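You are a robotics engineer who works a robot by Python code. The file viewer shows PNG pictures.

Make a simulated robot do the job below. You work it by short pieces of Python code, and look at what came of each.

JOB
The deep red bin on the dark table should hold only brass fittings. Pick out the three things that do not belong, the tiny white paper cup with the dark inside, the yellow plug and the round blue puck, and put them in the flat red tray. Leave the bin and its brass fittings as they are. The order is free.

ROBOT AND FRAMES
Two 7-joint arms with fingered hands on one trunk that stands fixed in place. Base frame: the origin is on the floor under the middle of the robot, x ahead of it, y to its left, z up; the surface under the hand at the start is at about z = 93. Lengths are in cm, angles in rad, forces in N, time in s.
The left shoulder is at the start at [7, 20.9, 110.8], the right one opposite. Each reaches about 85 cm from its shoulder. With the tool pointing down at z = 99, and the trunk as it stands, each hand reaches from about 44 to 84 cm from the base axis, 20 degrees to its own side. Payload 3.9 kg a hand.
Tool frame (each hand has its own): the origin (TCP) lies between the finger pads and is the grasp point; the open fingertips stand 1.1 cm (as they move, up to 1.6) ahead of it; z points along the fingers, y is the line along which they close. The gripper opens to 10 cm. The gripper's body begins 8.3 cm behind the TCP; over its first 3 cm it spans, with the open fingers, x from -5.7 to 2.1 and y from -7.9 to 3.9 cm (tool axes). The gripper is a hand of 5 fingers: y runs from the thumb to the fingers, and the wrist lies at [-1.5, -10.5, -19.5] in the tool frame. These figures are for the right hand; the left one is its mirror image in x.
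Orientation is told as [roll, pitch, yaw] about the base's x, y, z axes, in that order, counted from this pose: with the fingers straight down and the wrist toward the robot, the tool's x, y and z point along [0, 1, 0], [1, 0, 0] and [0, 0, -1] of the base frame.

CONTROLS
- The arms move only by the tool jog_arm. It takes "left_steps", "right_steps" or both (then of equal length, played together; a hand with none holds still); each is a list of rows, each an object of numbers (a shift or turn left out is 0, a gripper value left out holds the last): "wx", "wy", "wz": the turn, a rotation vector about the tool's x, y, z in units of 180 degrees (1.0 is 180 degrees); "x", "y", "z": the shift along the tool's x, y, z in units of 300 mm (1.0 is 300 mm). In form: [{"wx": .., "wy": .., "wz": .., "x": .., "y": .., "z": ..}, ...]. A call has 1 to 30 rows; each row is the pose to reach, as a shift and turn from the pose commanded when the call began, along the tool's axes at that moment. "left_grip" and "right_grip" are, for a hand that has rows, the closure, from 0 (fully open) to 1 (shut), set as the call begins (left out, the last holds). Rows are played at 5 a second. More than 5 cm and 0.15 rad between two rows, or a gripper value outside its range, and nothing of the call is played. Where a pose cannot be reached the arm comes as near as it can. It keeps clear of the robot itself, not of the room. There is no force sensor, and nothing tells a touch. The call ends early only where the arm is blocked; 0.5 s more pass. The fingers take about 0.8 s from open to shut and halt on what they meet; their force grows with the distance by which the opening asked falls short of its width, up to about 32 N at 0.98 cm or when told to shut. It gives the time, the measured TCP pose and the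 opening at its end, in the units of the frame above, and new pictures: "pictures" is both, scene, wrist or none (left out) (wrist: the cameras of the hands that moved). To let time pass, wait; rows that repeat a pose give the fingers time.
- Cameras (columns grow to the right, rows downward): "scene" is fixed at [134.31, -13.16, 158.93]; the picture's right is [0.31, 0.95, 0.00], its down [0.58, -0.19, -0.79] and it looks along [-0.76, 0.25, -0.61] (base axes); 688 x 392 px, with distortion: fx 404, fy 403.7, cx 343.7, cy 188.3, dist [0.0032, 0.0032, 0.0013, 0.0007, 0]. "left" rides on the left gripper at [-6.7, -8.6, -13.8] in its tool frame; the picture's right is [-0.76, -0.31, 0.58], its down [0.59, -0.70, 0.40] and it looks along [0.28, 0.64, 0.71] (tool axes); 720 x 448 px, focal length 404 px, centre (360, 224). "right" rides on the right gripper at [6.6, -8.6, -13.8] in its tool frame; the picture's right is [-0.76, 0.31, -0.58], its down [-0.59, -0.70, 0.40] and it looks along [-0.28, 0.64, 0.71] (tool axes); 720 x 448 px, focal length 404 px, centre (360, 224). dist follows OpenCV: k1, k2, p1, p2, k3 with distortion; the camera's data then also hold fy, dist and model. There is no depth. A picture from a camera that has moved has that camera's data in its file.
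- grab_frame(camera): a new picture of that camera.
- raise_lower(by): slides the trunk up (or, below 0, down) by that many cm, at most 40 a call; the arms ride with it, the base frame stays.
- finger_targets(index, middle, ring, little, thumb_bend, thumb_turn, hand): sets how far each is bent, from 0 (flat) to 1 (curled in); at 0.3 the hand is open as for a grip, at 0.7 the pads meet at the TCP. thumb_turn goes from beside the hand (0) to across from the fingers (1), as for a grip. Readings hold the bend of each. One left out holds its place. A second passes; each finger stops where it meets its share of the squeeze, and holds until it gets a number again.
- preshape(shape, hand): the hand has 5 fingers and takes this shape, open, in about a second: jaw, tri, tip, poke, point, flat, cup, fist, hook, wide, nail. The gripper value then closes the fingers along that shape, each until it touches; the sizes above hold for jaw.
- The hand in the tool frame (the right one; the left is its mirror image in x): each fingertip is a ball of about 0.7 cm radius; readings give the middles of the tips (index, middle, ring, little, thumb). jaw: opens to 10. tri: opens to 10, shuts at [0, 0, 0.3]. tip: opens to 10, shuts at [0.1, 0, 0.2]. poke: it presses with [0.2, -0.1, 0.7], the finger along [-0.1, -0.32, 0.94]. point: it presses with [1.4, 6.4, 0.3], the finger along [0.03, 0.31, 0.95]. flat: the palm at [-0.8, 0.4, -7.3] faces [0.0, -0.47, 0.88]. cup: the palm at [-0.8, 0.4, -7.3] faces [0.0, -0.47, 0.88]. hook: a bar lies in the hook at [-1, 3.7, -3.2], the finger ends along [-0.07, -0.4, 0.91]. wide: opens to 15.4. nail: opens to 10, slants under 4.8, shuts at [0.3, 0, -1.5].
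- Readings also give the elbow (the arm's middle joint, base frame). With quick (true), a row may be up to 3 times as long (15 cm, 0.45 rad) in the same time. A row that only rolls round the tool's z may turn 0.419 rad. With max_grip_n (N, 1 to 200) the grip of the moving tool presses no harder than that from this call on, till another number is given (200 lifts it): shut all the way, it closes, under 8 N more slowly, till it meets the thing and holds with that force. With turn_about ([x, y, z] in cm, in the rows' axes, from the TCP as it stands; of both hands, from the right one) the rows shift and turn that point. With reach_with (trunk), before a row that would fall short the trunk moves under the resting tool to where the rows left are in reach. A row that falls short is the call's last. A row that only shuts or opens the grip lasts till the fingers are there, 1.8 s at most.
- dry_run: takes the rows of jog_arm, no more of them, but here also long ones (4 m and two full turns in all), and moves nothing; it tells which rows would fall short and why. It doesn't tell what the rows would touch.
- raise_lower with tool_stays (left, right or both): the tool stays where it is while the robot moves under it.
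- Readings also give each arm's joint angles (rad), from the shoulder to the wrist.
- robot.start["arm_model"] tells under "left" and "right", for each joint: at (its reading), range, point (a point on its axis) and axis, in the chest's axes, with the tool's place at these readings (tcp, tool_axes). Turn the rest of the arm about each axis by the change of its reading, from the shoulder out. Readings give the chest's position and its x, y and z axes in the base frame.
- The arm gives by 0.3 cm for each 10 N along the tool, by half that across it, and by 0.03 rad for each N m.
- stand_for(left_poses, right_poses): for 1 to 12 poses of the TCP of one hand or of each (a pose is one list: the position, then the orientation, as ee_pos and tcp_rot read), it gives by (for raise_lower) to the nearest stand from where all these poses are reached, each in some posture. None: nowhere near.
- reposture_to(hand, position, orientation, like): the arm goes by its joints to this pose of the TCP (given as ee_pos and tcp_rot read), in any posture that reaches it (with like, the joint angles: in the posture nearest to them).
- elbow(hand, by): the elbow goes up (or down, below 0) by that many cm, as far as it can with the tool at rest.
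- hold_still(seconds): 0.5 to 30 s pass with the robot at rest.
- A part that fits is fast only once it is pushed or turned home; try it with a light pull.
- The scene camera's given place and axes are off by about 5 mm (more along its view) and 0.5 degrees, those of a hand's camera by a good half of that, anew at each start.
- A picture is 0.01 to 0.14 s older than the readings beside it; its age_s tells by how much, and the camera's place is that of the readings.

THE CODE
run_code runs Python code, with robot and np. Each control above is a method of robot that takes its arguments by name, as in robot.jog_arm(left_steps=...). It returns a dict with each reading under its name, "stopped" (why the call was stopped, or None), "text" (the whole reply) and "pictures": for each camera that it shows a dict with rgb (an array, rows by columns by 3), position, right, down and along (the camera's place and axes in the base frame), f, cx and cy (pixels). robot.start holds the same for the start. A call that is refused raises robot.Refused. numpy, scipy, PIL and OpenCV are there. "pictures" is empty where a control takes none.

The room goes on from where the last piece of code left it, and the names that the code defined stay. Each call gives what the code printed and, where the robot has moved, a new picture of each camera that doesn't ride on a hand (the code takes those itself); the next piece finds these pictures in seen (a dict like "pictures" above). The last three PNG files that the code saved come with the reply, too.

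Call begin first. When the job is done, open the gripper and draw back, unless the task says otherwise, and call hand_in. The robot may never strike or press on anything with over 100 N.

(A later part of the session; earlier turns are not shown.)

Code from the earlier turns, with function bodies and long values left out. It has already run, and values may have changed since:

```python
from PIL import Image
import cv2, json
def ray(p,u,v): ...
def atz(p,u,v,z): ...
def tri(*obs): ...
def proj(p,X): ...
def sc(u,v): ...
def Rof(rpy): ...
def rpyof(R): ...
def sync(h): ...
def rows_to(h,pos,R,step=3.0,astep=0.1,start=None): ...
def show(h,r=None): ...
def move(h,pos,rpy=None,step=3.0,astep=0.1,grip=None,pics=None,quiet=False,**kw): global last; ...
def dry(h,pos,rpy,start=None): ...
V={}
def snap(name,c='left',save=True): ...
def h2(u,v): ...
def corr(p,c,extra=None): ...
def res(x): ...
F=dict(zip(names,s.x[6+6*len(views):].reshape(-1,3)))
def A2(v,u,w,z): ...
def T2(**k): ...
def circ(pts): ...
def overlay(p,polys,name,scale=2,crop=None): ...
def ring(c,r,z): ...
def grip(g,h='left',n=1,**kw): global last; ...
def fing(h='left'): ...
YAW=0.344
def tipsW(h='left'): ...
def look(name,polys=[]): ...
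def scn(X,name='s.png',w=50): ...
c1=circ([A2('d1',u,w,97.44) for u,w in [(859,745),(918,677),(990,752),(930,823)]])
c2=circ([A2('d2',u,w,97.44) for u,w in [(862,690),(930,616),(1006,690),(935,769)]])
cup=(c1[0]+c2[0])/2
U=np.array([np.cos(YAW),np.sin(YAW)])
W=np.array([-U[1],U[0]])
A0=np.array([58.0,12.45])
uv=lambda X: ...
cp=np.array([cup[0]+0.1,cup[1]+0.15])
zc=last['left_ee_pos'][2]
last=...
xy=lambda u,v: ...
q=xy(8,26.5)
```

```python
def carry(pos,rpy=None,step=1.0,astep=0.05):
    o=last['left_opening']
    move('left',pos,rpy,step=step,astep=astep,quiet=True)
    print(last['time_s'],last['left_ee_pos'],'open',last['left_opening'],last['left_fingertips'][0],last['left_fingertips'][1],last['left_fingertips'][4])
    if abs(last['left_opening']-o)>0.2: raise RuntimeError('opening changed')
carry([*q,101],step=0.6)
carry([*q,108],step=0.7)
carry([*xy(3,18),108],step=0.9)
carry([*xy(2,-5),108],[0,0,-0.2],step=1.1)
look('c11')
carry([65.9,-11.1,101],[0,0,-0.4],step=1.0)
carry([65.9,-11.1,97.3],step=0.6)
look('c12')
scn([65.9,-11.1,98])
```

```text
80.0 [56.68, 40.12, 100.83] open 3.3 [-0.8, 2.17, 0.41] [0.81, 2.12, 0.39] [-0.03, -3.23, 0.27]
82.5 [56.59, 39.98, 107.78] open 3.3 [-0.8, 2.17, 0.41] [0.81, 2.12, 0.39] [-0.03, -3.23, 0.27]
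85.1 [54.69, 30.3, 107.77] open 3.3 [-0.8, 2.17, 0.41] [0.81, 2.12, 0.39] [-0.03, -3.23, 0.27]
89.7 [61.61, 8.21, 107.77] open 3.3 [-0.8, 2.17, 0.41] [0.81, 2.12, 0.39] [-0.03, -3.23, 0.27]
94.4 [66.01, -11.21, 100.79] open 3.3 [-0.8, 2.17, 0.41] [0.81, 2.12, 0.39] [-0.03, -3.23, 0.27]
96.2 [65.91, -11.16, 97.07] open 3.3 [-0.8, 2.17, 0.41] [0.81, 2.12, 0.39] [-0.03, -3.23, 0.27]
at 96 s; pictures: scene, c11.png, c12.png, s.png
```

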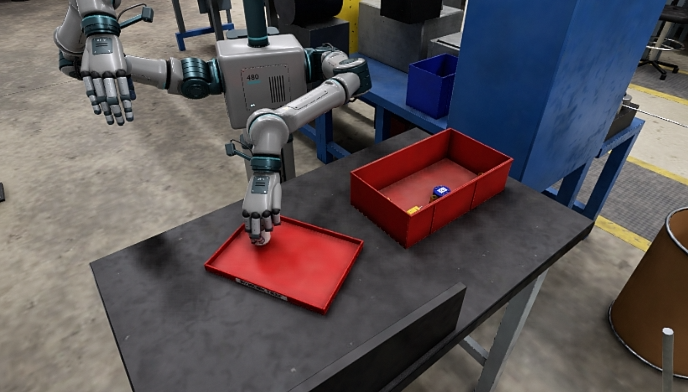

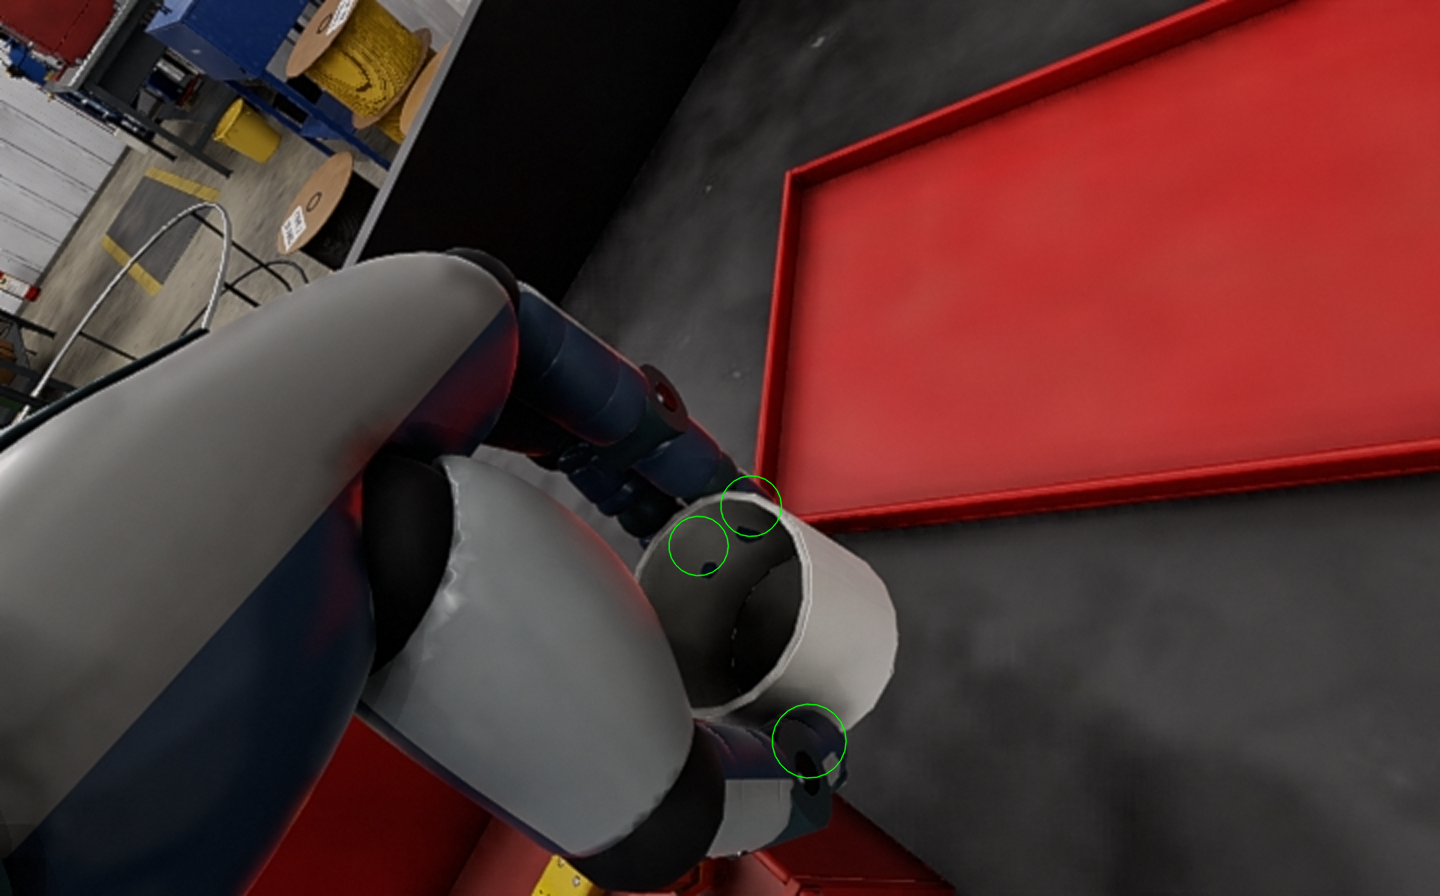

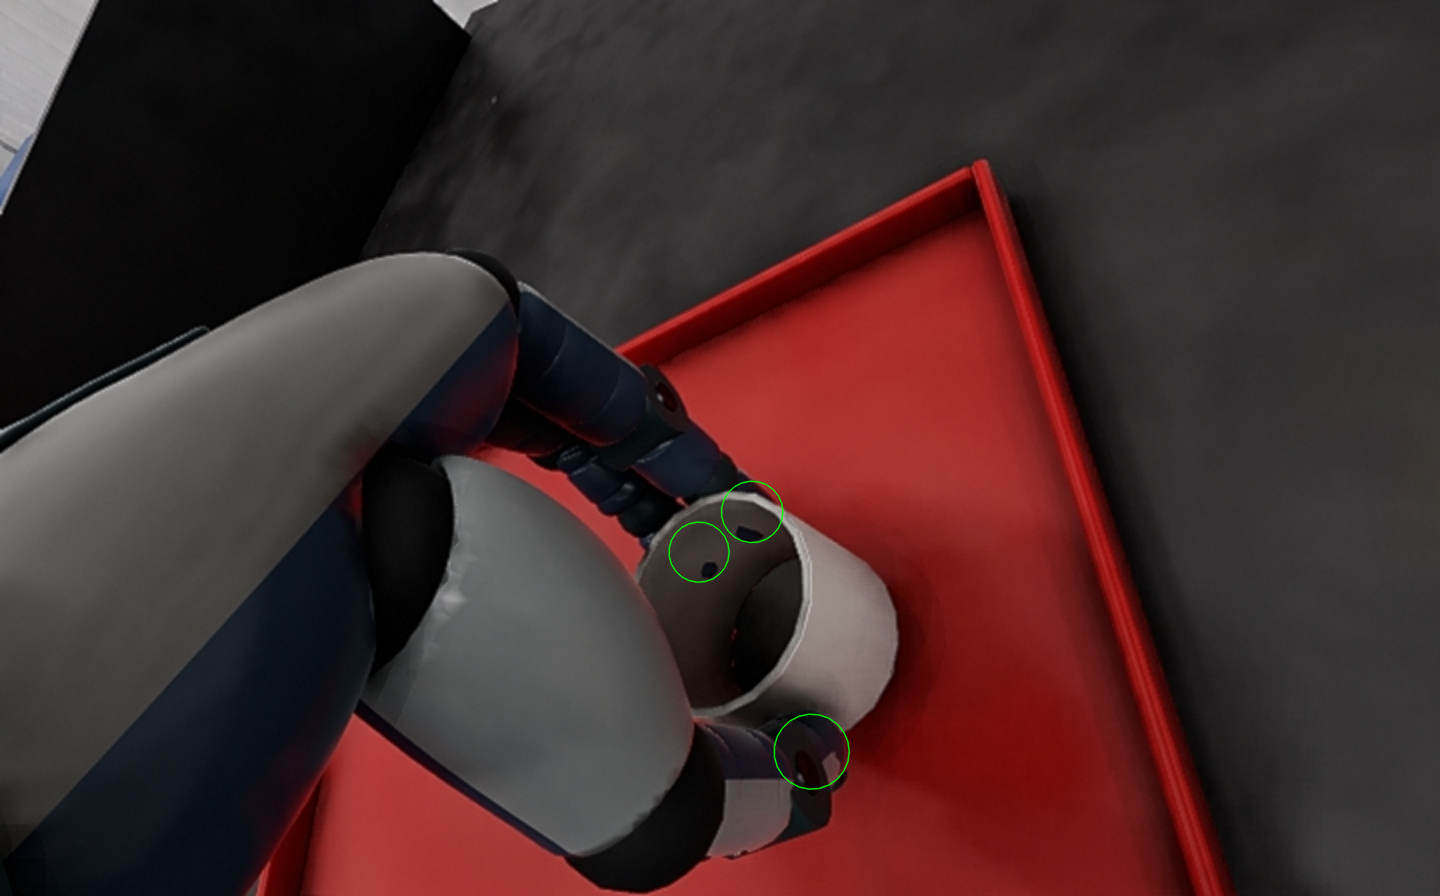

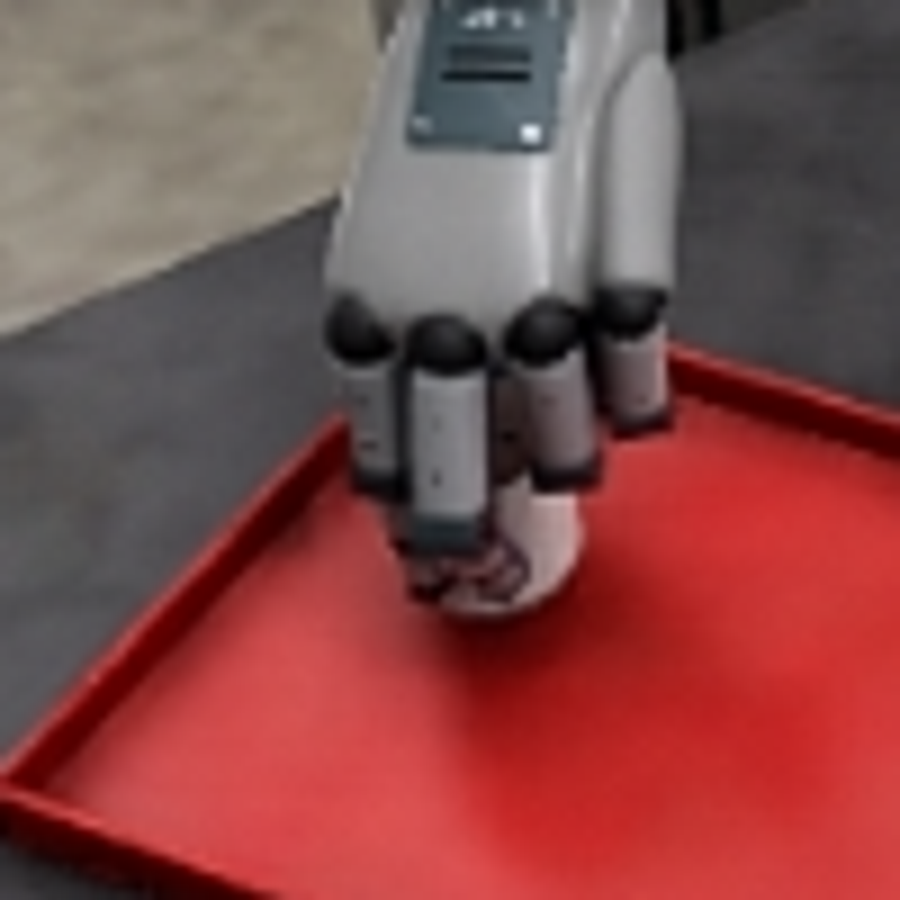

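```python
def edge(p):
    g=cv2.cvtColor(p['rgb'],cv2.COLOR_RGB2HSV).astype(float)
    m=(g[...,1]<110)&(g[...,2]>70)
    sub=m[240:380,405:470]; ys,xs=np.nonzero(sub)
    return len(xs),round(xs.mean(),2),round(ys.mean(),2)
def shift(a,b,box):
    x0,y0,x1,y1=box
    ga=cv2.cvtColor(a['rgb'],cv2.COLOR_RGB2GRAY).astype(np.float32)[y0:y1,x0:x1]; gb=cv2.cvtColor(b['rgb'],cv2.COLOR_RGB2GRAY).astype(np.float32)[y0:y1,x0:x1]
    Wm=np.eye(2,3,dtype=np.float32)
    try: _,Wm=cv2.findTransformECC(ga,gb,Wm,cv2.MOTION_TRANSLATION,(3,100,1e-5))
    except Exception as e: return np.array([9,9.])
    return Wm[:,2]
ref=V['c12']
for z in [96.7,96.4,96.15,95.9,95.7]:
    carry([65.9,-11.1,z],step=0.3)
    p=snap('x',save=False); d=shift(ref,p,(385,265,420,345)); print(z,d,edge(p))
    if np.linalg.norm(d)>0.8: break
look('c13')
scn([65.9,-11.1,98])
```

```text
96.8 [66.09, -11.11, 96.51] open 3.3 [-0.8, 2.17, 0.41] [0.81, 2.12, 0.39] [-0.03, -3.23, 0.27]
96.7 [-0.05 -0.16] (3284, np.float64(18.6), np.float64(76.46))
97.5 [65.85, -11.1, 96.29] open 3.3 [-0.8, 2.17, 0.41] [0.81, 2.12, 0.39] [-0.03, -3.23, 0.27]
96.4 [-0.15 -0.3 ] (3251, np.float64(18.63), np.float64(76.14))
98.0 [65.85, -11.23, 95.94] open 3.3 [-0.8, 2.17, 0.41] [0.81, 2.12, 0.39] [-0.03, -3.23, 0.27]
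96.15 [-0.09  0.08] (3238, np.float64(18.58), np.float64(76.09))
98.5 [65.85, -11.08, 95.82] open 3.3 [-0.8, 2.17, 0.41] [0.81, 2.12, 0.39] [-0.03, -3.23, 0.27]
95.9 [-1.37 -1.06] (3105, np.float64(18.24), np.float64(75.06))
at 99 s; pictures: scene, c13.png, s.png
```

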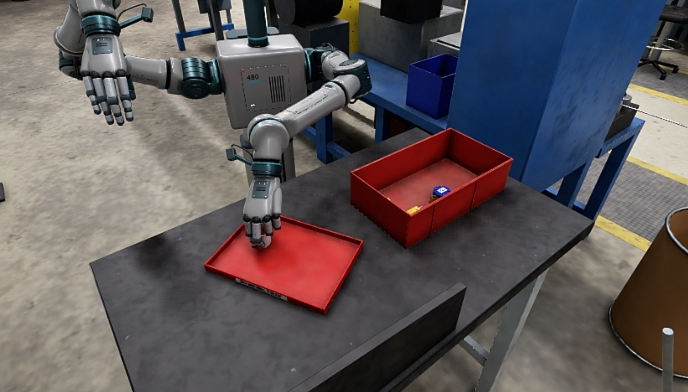

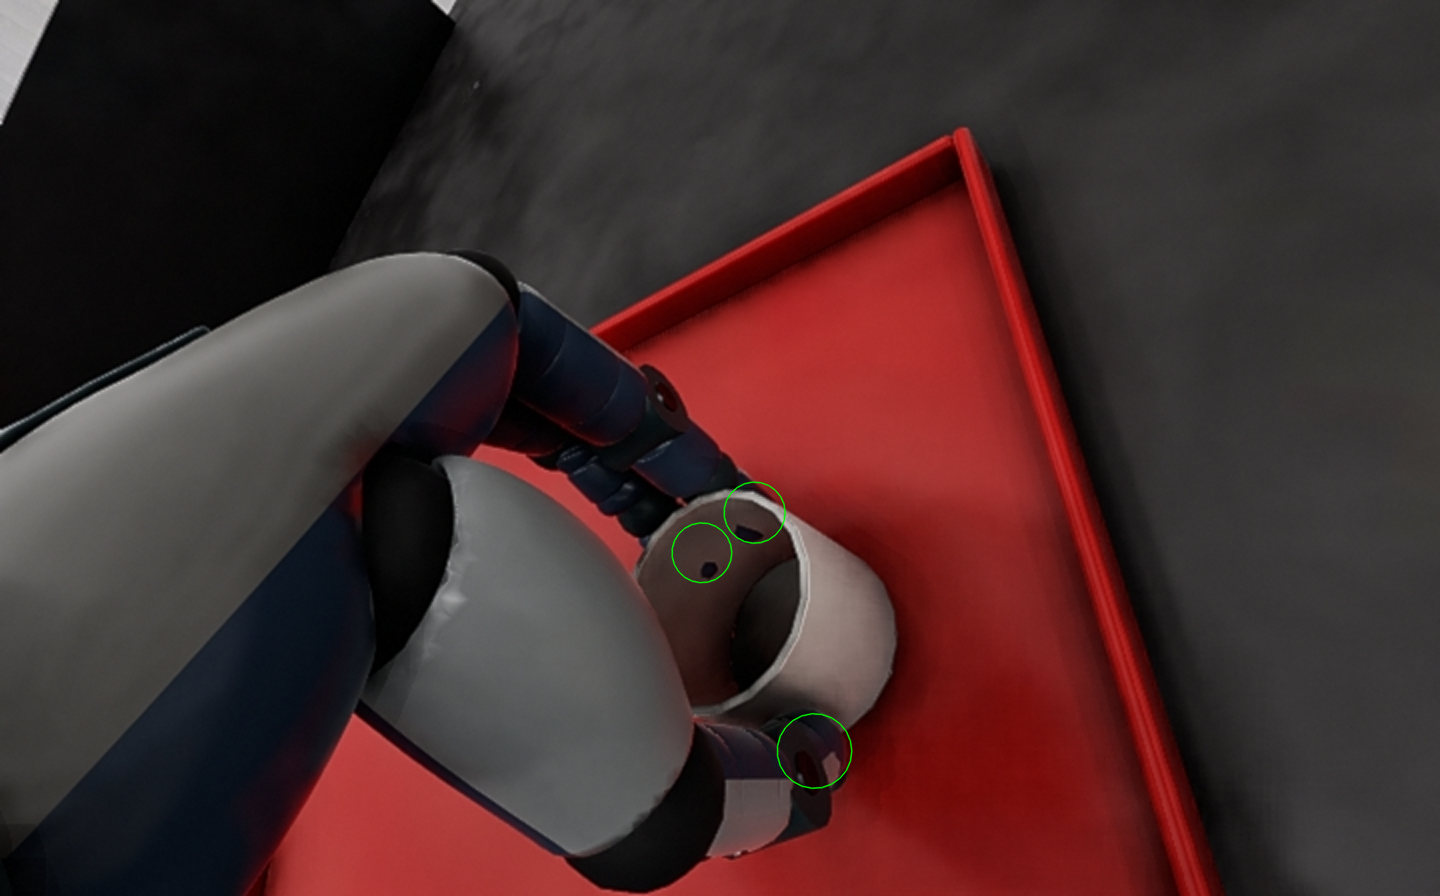

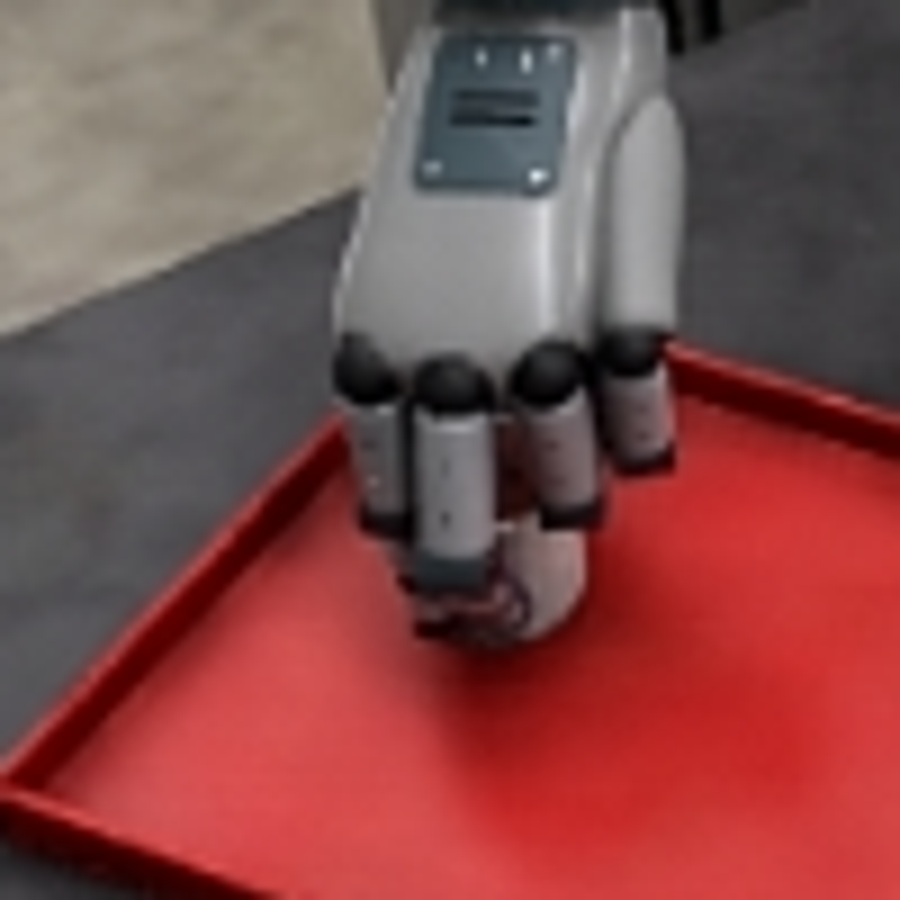

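```python
grip(0.52); fing()
grip(0.33); fing()
move('left',[65.9,-11.1,101],step=0.8)
look('c14')
move('left',[65,-8,110],step=2.5)
puck=np.array([62.6,35.8])
move('left',[*puck,110],[0,0,YAW],step=3)
move('left',[puck[0]+0.1,puck[1]+0.15,99],step=1.5)
look('p1',[ring(puck,2.15,95.5)]+[ring(F[k],0.9,97.15) for k in ['fitF','fitM','fitN']])
scn([*puck,100])
```

```text
tri open 5.36 bend [0.5, 0.5, 0.94, 0.96, 0.49, 1.0] tips [[-0.83, 3.08, 0.42], [0.78, 3.18, 0.4], [2.34, -1.7, -4.12], [3.3, -1.53, -4.96], [-0.01, -3.29, 0.41]]
tri open 6.62 bend [0.43, 0.43, 0.94, 0.96, 0.44, 0.99] tips [[-0.78, 3.93, 0.36], [0.82, 4.02, 0.45], [2.34, -1.7, -4.12], [3.3, -1.53, -4.96], [0.03, -4.07, 0.28]]
left t 106.3 pos [65.82, -11.15, 100.82] rot [0.002, 0.001, -0.4] open 6.62 elbow [34.88, 20.16, 118.02] q [1.848, 0.07, 1.426, 1.035, -1.293, -1.258, 0.99] stopped None
left t 107.6 pos [65.03, -7.98, 109.84] rot [0.002, 0.0, -0.4] open 6.62 elbow [33.4, 21.71, 122.16] q [1.976, 0.136, 1.496, 1.033, -1.136, -1.419, 0.953] stopped None
left t 111.0 pos [62.6, 35.7, 109.77] rot [-0.008, -0.002, 0.343] open 6.62 elbow [22.03, 44.49, 119.6] q [2.149, 1.045, 1.312, 1.471, -1.262, -1.628, 1.241] stopped None
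left t 113.1 pos [62.67, 35.89, 98.85] rot [-0.001, -0.002, 0.342] open 6.62 elbow [21.11, 45.95, 115.98] q [2.007, 1.134, 1.227, 1.609, -1.478, -1.386, 1.272] stopped None
at 113 s; pictures: scene, c14.png, p1.png, s.png
```

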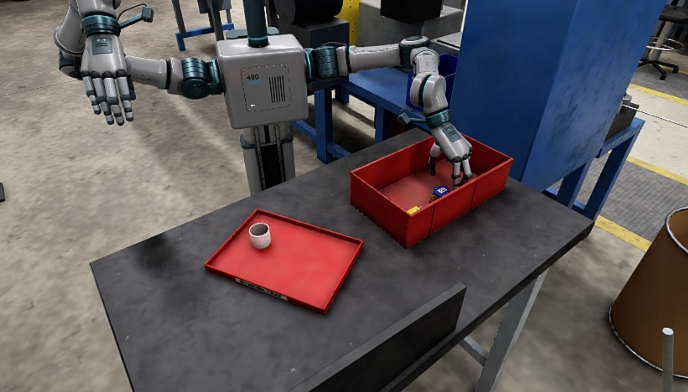

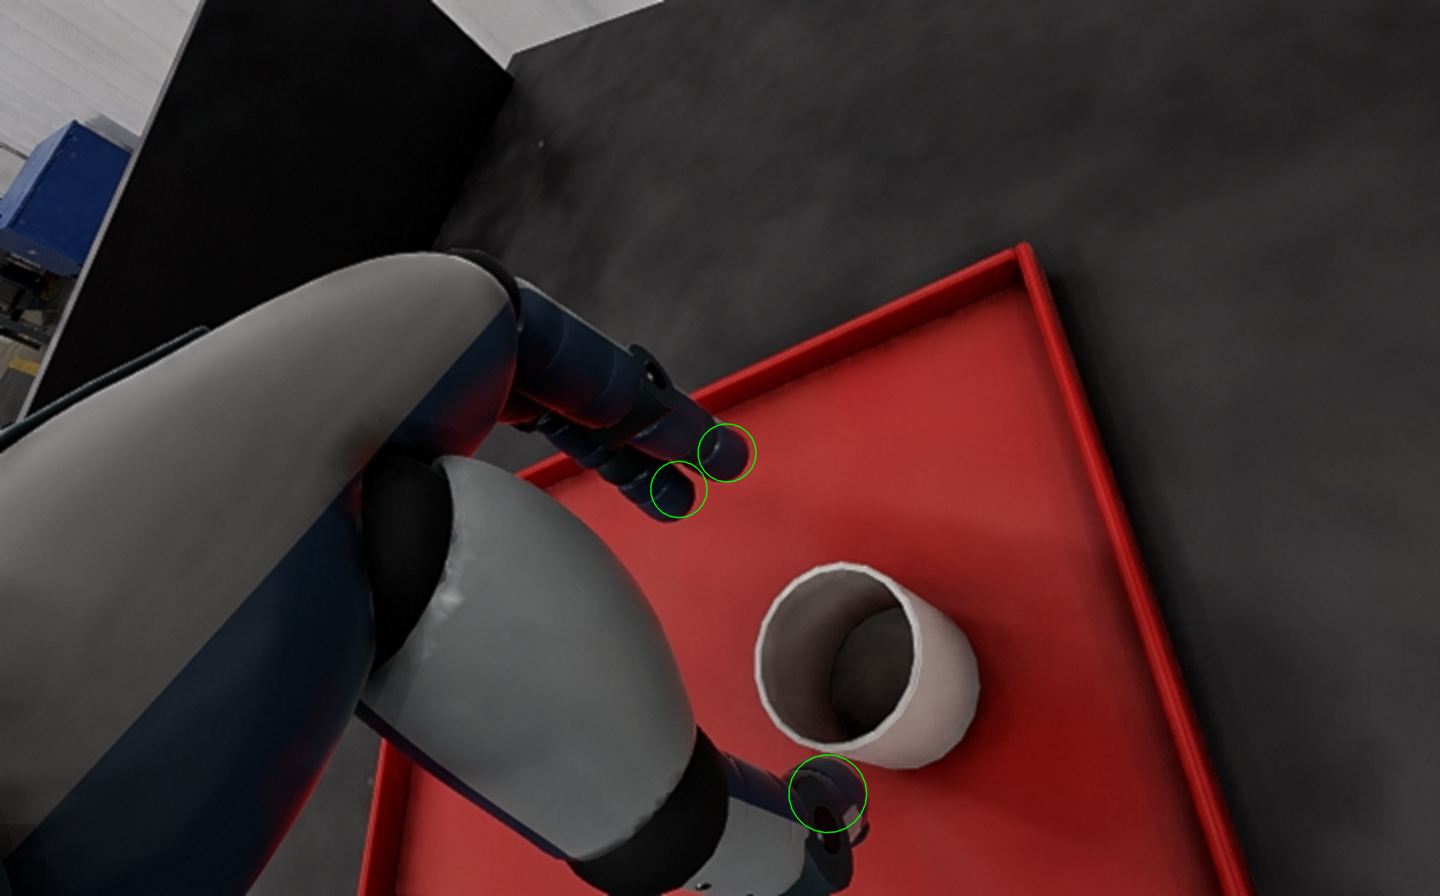

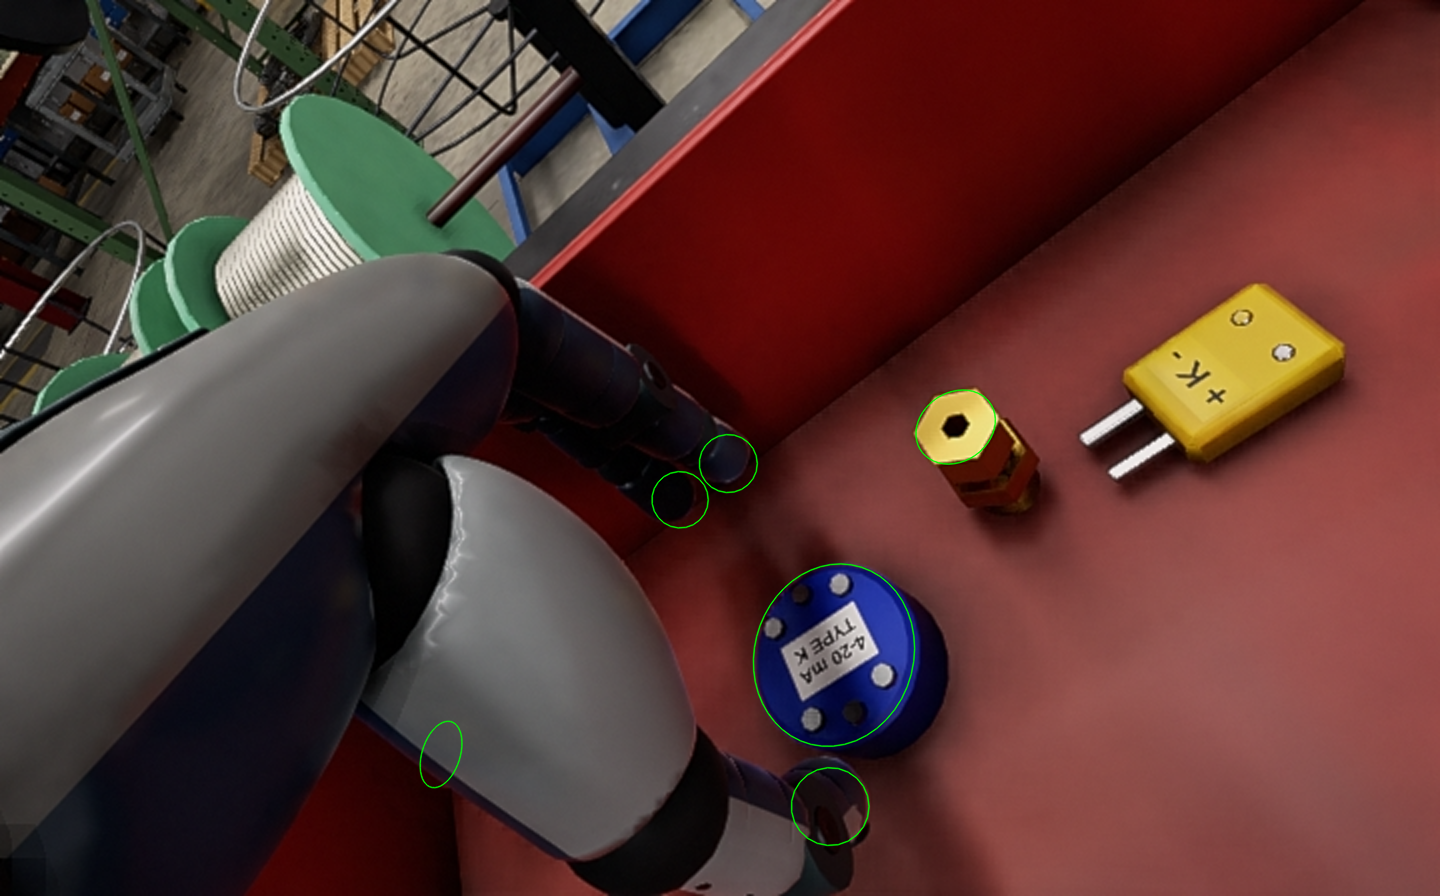

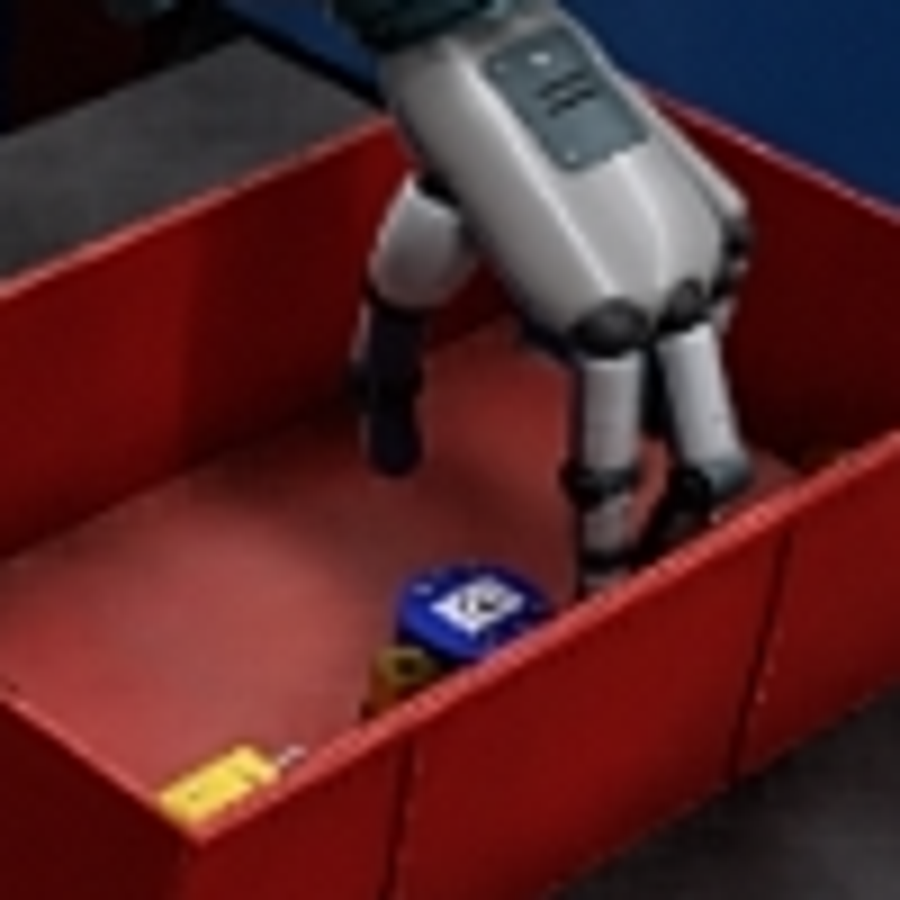

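```python
pp=np.array([puck[0]+0.1,puck[1]+0.15])
move('left',[*pp,95.0],step=0.6)
look('p2',[ring(puck,2.15,95.5)])
grip(0.67,max_grip_n=6); fing()
last=robot.hold_still(seconds=1); fing(); show('left')
zp=last['left_ee_pos'][2]
look('p3',[ring(puck,2.15,95.5)])
move('left',[*pp,96.1],step=0.3); fing()
last=robot.hold_still(seconds=1.5); fing()
look('p4',[ring(puck,2.15,95.5+last['left_ee_pos'][2]-zp)])
```

```text
left t 115.0 pos [62.92, 35.91, 94.72] rot [-0.001, -0.002, 0.342] open 6.62 elbow [20.74, 46.05, 115.23] q [1.962, 1.145, 1.18, 1.635, -1.56, -1.292, 1.293] stopped None
tri open 3.69 bend [0.58, 0.59, 0.96, 0.99, 0.54, 1.0] tips [[-0.83, 2.21, 0.43], [0.94, 2.03, 0.43], [2.39, -1.81, -4.53], [3.21, -1.76, -5.43], [0.0, -3.05, 0.25]]
tri open 3.62 bend [0.58, 0.59, 1.0, 1.0, 0.55, 1.0] tips [[-0.83, 2.21, 0.43], [0.94, 2.03, 0.43], [2.26, -2.1, -5.36], [3.11, -1.66, -6.17], [0.0, -3.05, 0.25]]
left t 117.3 pos [62.91, 35.89, 94.73] rot [-0.001, -0.004, 0.342] open 3.62 elbow [20.74, 46.05, 115.23] q [1.962, 1.147, 1.18, 1.635, -1.56, -1.292, 1.293] stopped None
left t 118.4 pos [62.75, 35.89, 95.95] rot [-0.001, -0.005, 0.34] open 3.58 elbow [20.47, 45.84, 115.48] q [1.983, 1.143, 1.183, 1.632, -1.536, -1.314, 1.286] stopped None
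tri open 3.58 bend [0.58, 0.59, 1.0, 1.0, 0.55, 1.0] tips [[-0.83, 2.21, 0.43], [0.94, 2.03, 0.43], [2.26, -2.1, -5.36], [3.16, -1.72, -6.32], [0.0, -3.05, 0.25]]
tri open 3.58 bend [0.58, 0.59, 1.0, 1.0, 0.55, 1.0] tips [[-0.83, 2.21, 0.43], [0.94, 2.03, 0.43], [2.26, -2.1, -5.36], [3.16, -1.72, -6.32], [0.0, -3.05, 0.25]]
at 120 s; pictures: scene, p2.png, p3.png, p4.png
```

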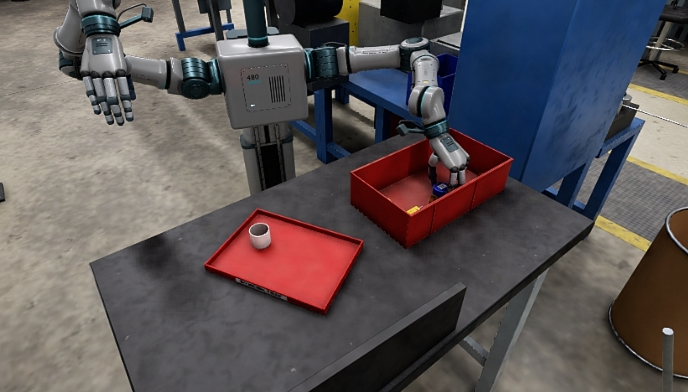

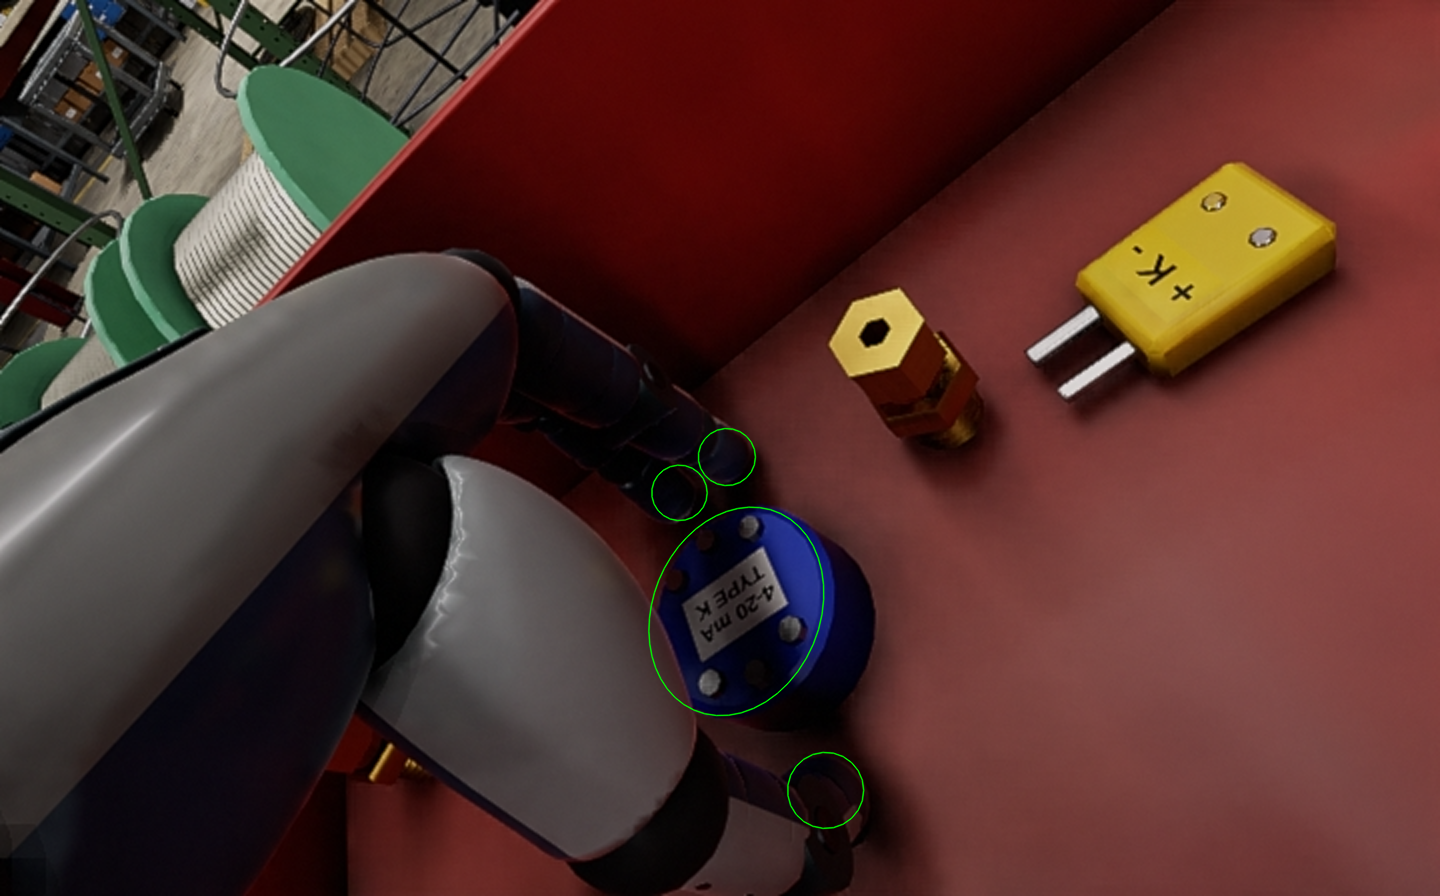

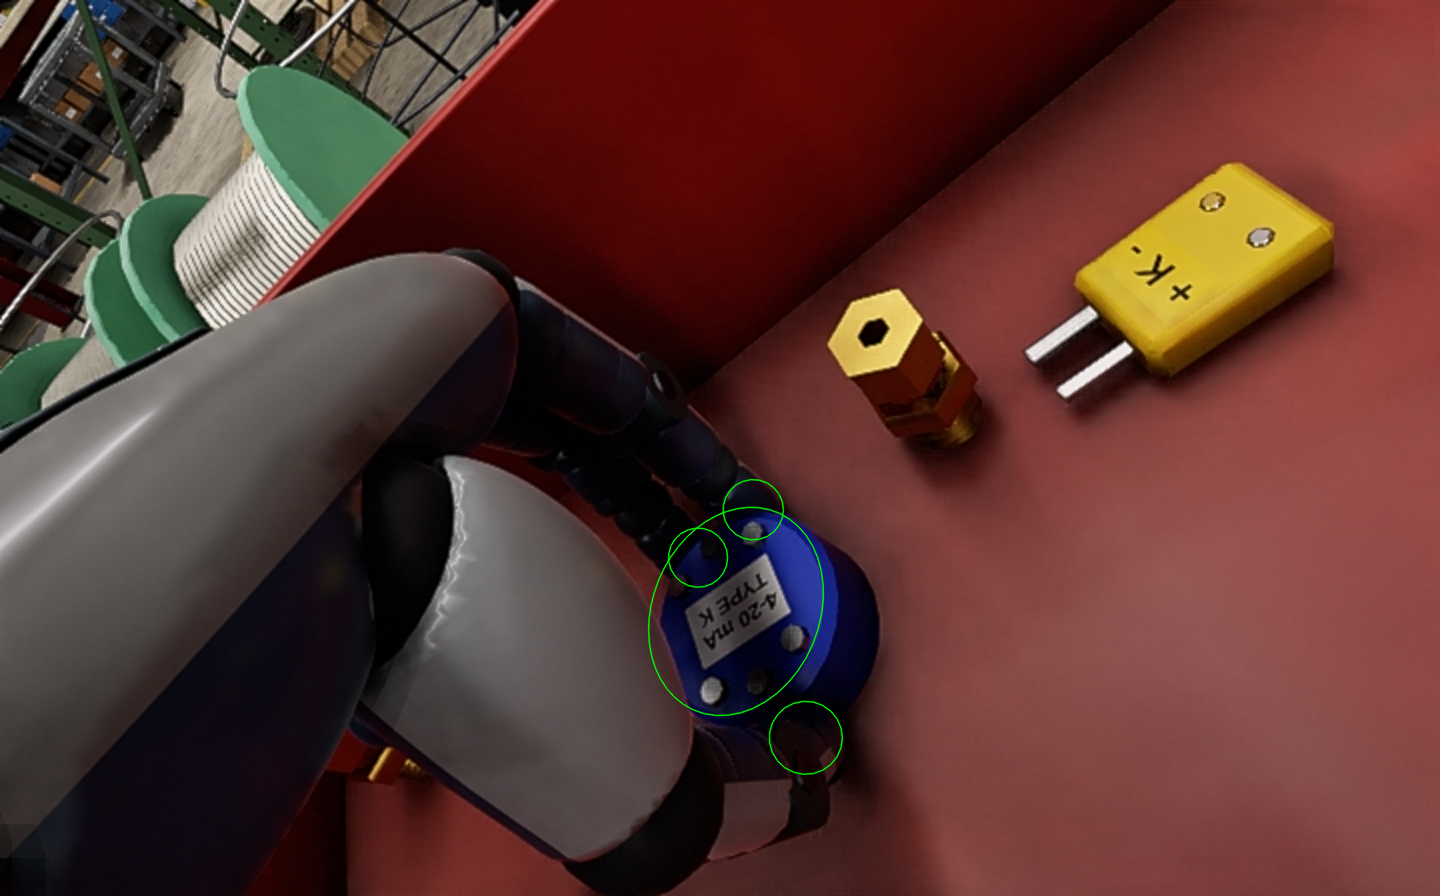

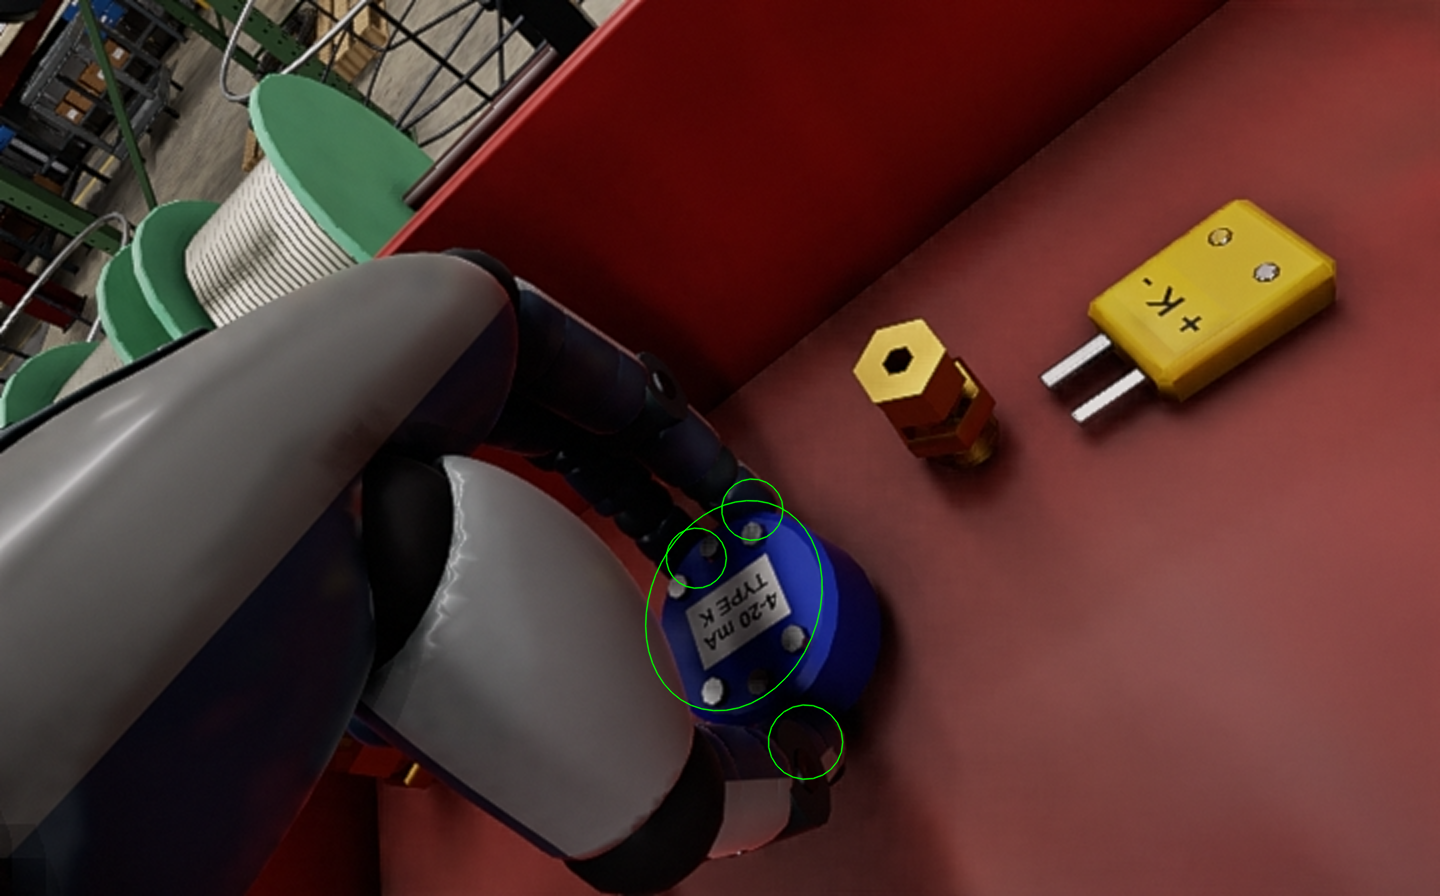

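```python
q=xy(8.7,22)
carry([*q,96.3],step=0.5)
for z in [97.8,96.3]: carry([*q,z],step=0.8)
p=snap('x',save=False); d=shift(V['p4'],p,(345,275,405,340)); print(d)
assert np.linalg.norm(d)<1
carry([*q,101],step=0.6)
carry([*q,107.5],step=0.7)
carry([*xy(3,16),107.5],step=0.9)
carry([*xy(2,-5),107.5],[0,0,-0.1],step=1.1)
carry([71,-5.8,101],[0,0,-0.4],step=1.0)
carry([71,-5.8,95.7],step=0.6)
look('p5')
ref=V['p5']
for z in [95.35,95.1,94.9,94.75]:
    carry([71,-5.8,z],step=0.3)
    p=snap('x',save=False); d=shift(ref,p,(345,275,405,340)); print(z,d)
    if np.linalg.norm(d)>0.7 or last['left_ee_pos'][2]<94.75: break
look('p6')
scn([71,-5.8,98])
```

```text
121.8 [58.75, 36.15, 96.19] open 3.51 [-0.83, 2.21, 0.43] [0.91, 1.93, 0.33] [0.0, -3.05, 0.25]
122.6 [58.72, 36.09, 97.78] open 3.51 [-0.83, 2.21, 0.43] [0.91, 1.93, 0.33] [0.0, -3.05, 0.25]
123.5 [58.63, 36.16, 96.18] open 3.51 [-0.83, 2.21, 0.43] [0.91, 1.93, 0.33] [0.0, -3.05, 0.25]
[ 1.26 -0.14]
Traceback (most recent call last):
  File "code23", line 6, in <module>
    assert np.linalg.norm(d)<1
           ^^^^^^^^^^^^^^^^^^^
AssertionError
at 123 s; pictures: scene
```

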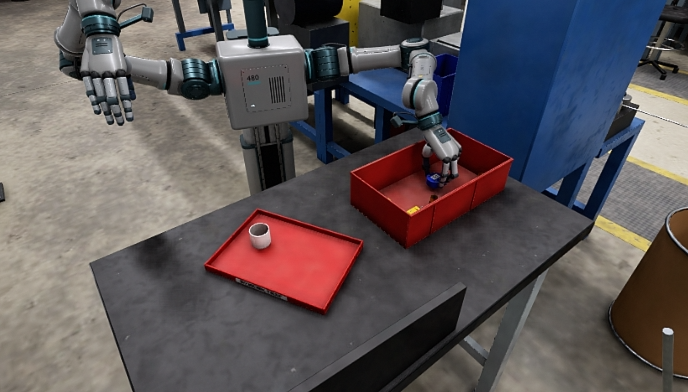

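```python
a=snap('p7',save=False); fing()
for i in range(3):
    carry([*q,97.6],step=0.7); carry([*q,96.0],step=0.7)
    p=snap('x',save=False); print(shift(a,p,(345,275,405,340)))
Image.fromarray(np.hstack([(255*(im['rgb'][220:400,290:470]/255.)**0.6).astype(np.uint8) for im in [V['p4'],a,p]])).resize((1620,540),Image.BICUBIC).save('cmp.png')
```

```text
tri open 3.51 bend [0.57, 0.6, 1.0, 1.0, 0.55, 1.0] tips [[-0.83, 2.21, 0.43], [0.91, 1.93, 0.33], [2.26, -1.9, -5.52], [3.24, -1.65, -6.3], [0.0, -3.05, 0.25]]
124.4 [58.78, 36.09, 97.38] open 3.56 [-0.73, 2.22, 0.42] [0.91, 1.93, 0.33] [-0.1, -3.15, 0.34]
125.4 [58.77, 36.16, 95.81] open 3.6 [-0.85, 2.19, 0.36] [0.9, 2.15, 0.24] [0.0, -3.11, 0.28]
[-0.66  1.27]
126.3 [58.76, 35.99, 97.45] open 3.61 [-0.85, 2.19, 0.36] [0.95, 2.02, 0.29] [-0.16, -3.1, 0.29]
127.2 [58.85, 36.1, 95.87] open 3.6 [-0.85, 2.19, 0.36] [0.95, 2.02, 0.29] [-0.16, -3.1, 0.29]
[-0.22 -0.02]
128.2 [58.8, 36.05, 97.49] open 3.58 [-0.85, 2.19, 0.36] [0.95, 2.02, 0.29] [-0.08, -3.06, 0.32]
129.1 [58.75, 35.98, 95.92] open 3.57 [-0.85, 2.19, 0.36] [0.95, 2.02, 0.29] [-0.08, -3.06, 0.32]
[-0.08  0.7 ]
at 129 s; pictures: scene, cmp.png
```

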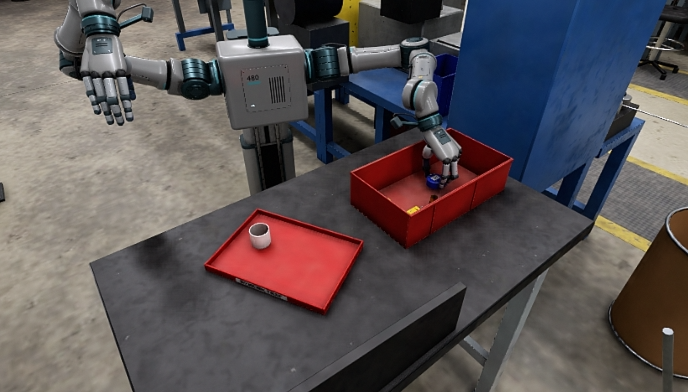

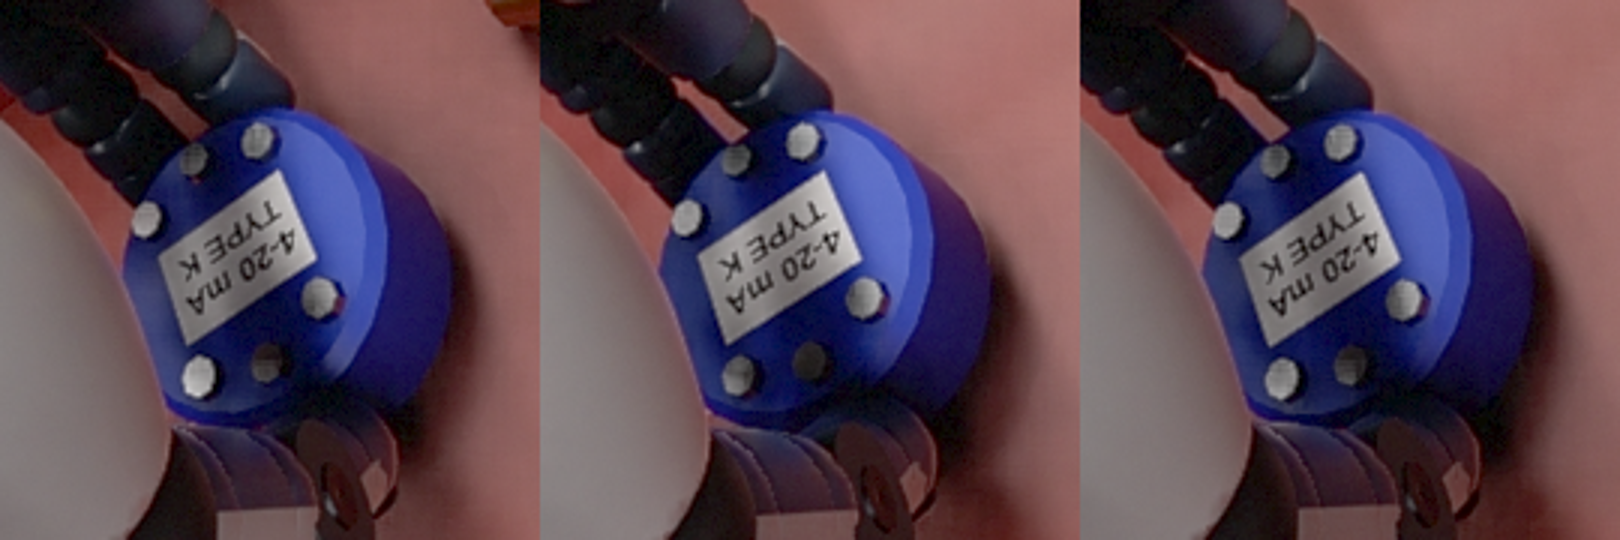

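```python
carry([*q,94.95],step=0.3)
grip(0.68,max_grip_n=12); fing()
last=robot.hold_still(seconds=1); fing(); show('left')
zp=last['left_ee_pos'][2]
carry([*q,96.0],step=0.3)
a=snap('p7',save=False); fing()
for i in range(4):
    carry([*q,97.6],step=0.7); carry([*q,96.0],step=0.7)
    p=snap('x',save=False); print(shift(a,p,(345,275,405,340)))
Image.fromarray(np.hstack([(255*(im['rgb'][220:400,290:470]/255.)**0.6).astype(np.uint8) for im in [V['p4'],a,p]])).resize((1620,540),Image.BICUBIC).save('cmp.png')
```

```text
130.2 [58.87, 36.04, 94.85] open 3.57 [-0.85, 2.19, 0.36] [0.95, 2.02, 0.29] [-0.08, -3.06, 0.32]
tri open 3.54 bend [0.58, 0.6, 1.0, 1.0, 0.55, 1.0] tips [[-0.78, 2.19, 0.36], [0.95, 2.02, 0.29], [2.26, -1.9, -5.52], [3.17, -1.65, -6.19], [0.0, -3.03, 0.25]]
tri open 3.47 bend [0.58, 0.6, 1.0, 1.0, 0.55, 1.0] tips [[-0.96, 2.25, 0.36], [0.94, 1.93, 0.4], [2.26, -1.9, -5.52], [3.25, -1.68, -6.32], [-0.03, -3.13, 0.35]]
left t 131.8 pos [58.87, 36.04, 94.86] rot [0.002, 0.002, 0.342] open 3.47 elbow [17.41, 47.64, 114.46] q [2.03, 1.267, 1.147, 1.799, -1.569, -1.36, 1.344] stopped None
132.9 [58.8, 36.1, 95.87] open 3.47 [-0.96, 2.25, 0.36] [0.94, 1.93, 0.4] [-0.03, -3.13, 0.35]
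tri open 3.47 bend [0.58, 0.6, 1.0, 1.0, 0.55, 1.0] tips [[-0.96, 2.25, 0.36], [0.94, 1.93, 0.4], [2.26, -1.9, -5.52], [3.25, -1.68, -6.32], [-0.03, -3.13, 0.35]]
133.9 [58.83, 36.0, 97.52] open 3.47 [-0.96, 2.25, 0.36] [0.94, 1.93, 0.4] [-0.03, -3.13, 0.35]
134.9 [58.91, 35.89, 95.79] open 3.48 [-0.96, 2.25, 0.36] [0.87, 2.01, 0.34] [-0.05, -3.1, 0.19]
[ 0.97 -0.72]
135.9 [58.79, 35.93, 97.64] open 3.48 [-0.96, 2.25, 0.36] [0.87, 2.01, 0.34] [-0.05, -3.1, 0.19]
136.8 [58.82, 36.06, 95.92] open 3.48 [-0.96, 2.25, 0.36] [0.87, 2.01, 0.34] [-0.05, -3.1, 0.19]
[ 0.62 -0.4 ]
137.7 [58.81, 36.07, 97.38] open 3.48 [-0.96, 2.25, 0.36] [0.87, 2.01, 0.34] [-0.05, -3.1, 0.19]
138.8 [58.88, 36.09, 95.95] open 3.48 [-0.96, 2.25, 0.36] [0.87, 2.01, 0.34] [-0.05, -3.1, 0.19]
[ 0.62 -0.45]
139.9 [58.85, 35.95, 97.47] open 3.21 [-0.96, 2.25, 0.36] [0.87, 2.07, 0.41] [0.11, -3.01, 0.26]
Traceback (most recent call last):
  File "code25", line 9, in <module>
    carry([*q,97.6],step=0.7); carry([*q,96.0],step=0.7)
    ~~~~~^^^^^^^^^^^^^^^^^^^^
  File "code19", line 6, in carry
    if abs(last['left_opening']-o)>0.2: raise RuntimeError('opening changed')
                                        ^^^^^^^^^^^^^^^^^^^^^^^^^^^^^^^^^^^^^
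RuntimeError: opening changed
at 140 s; pictures: scene
```

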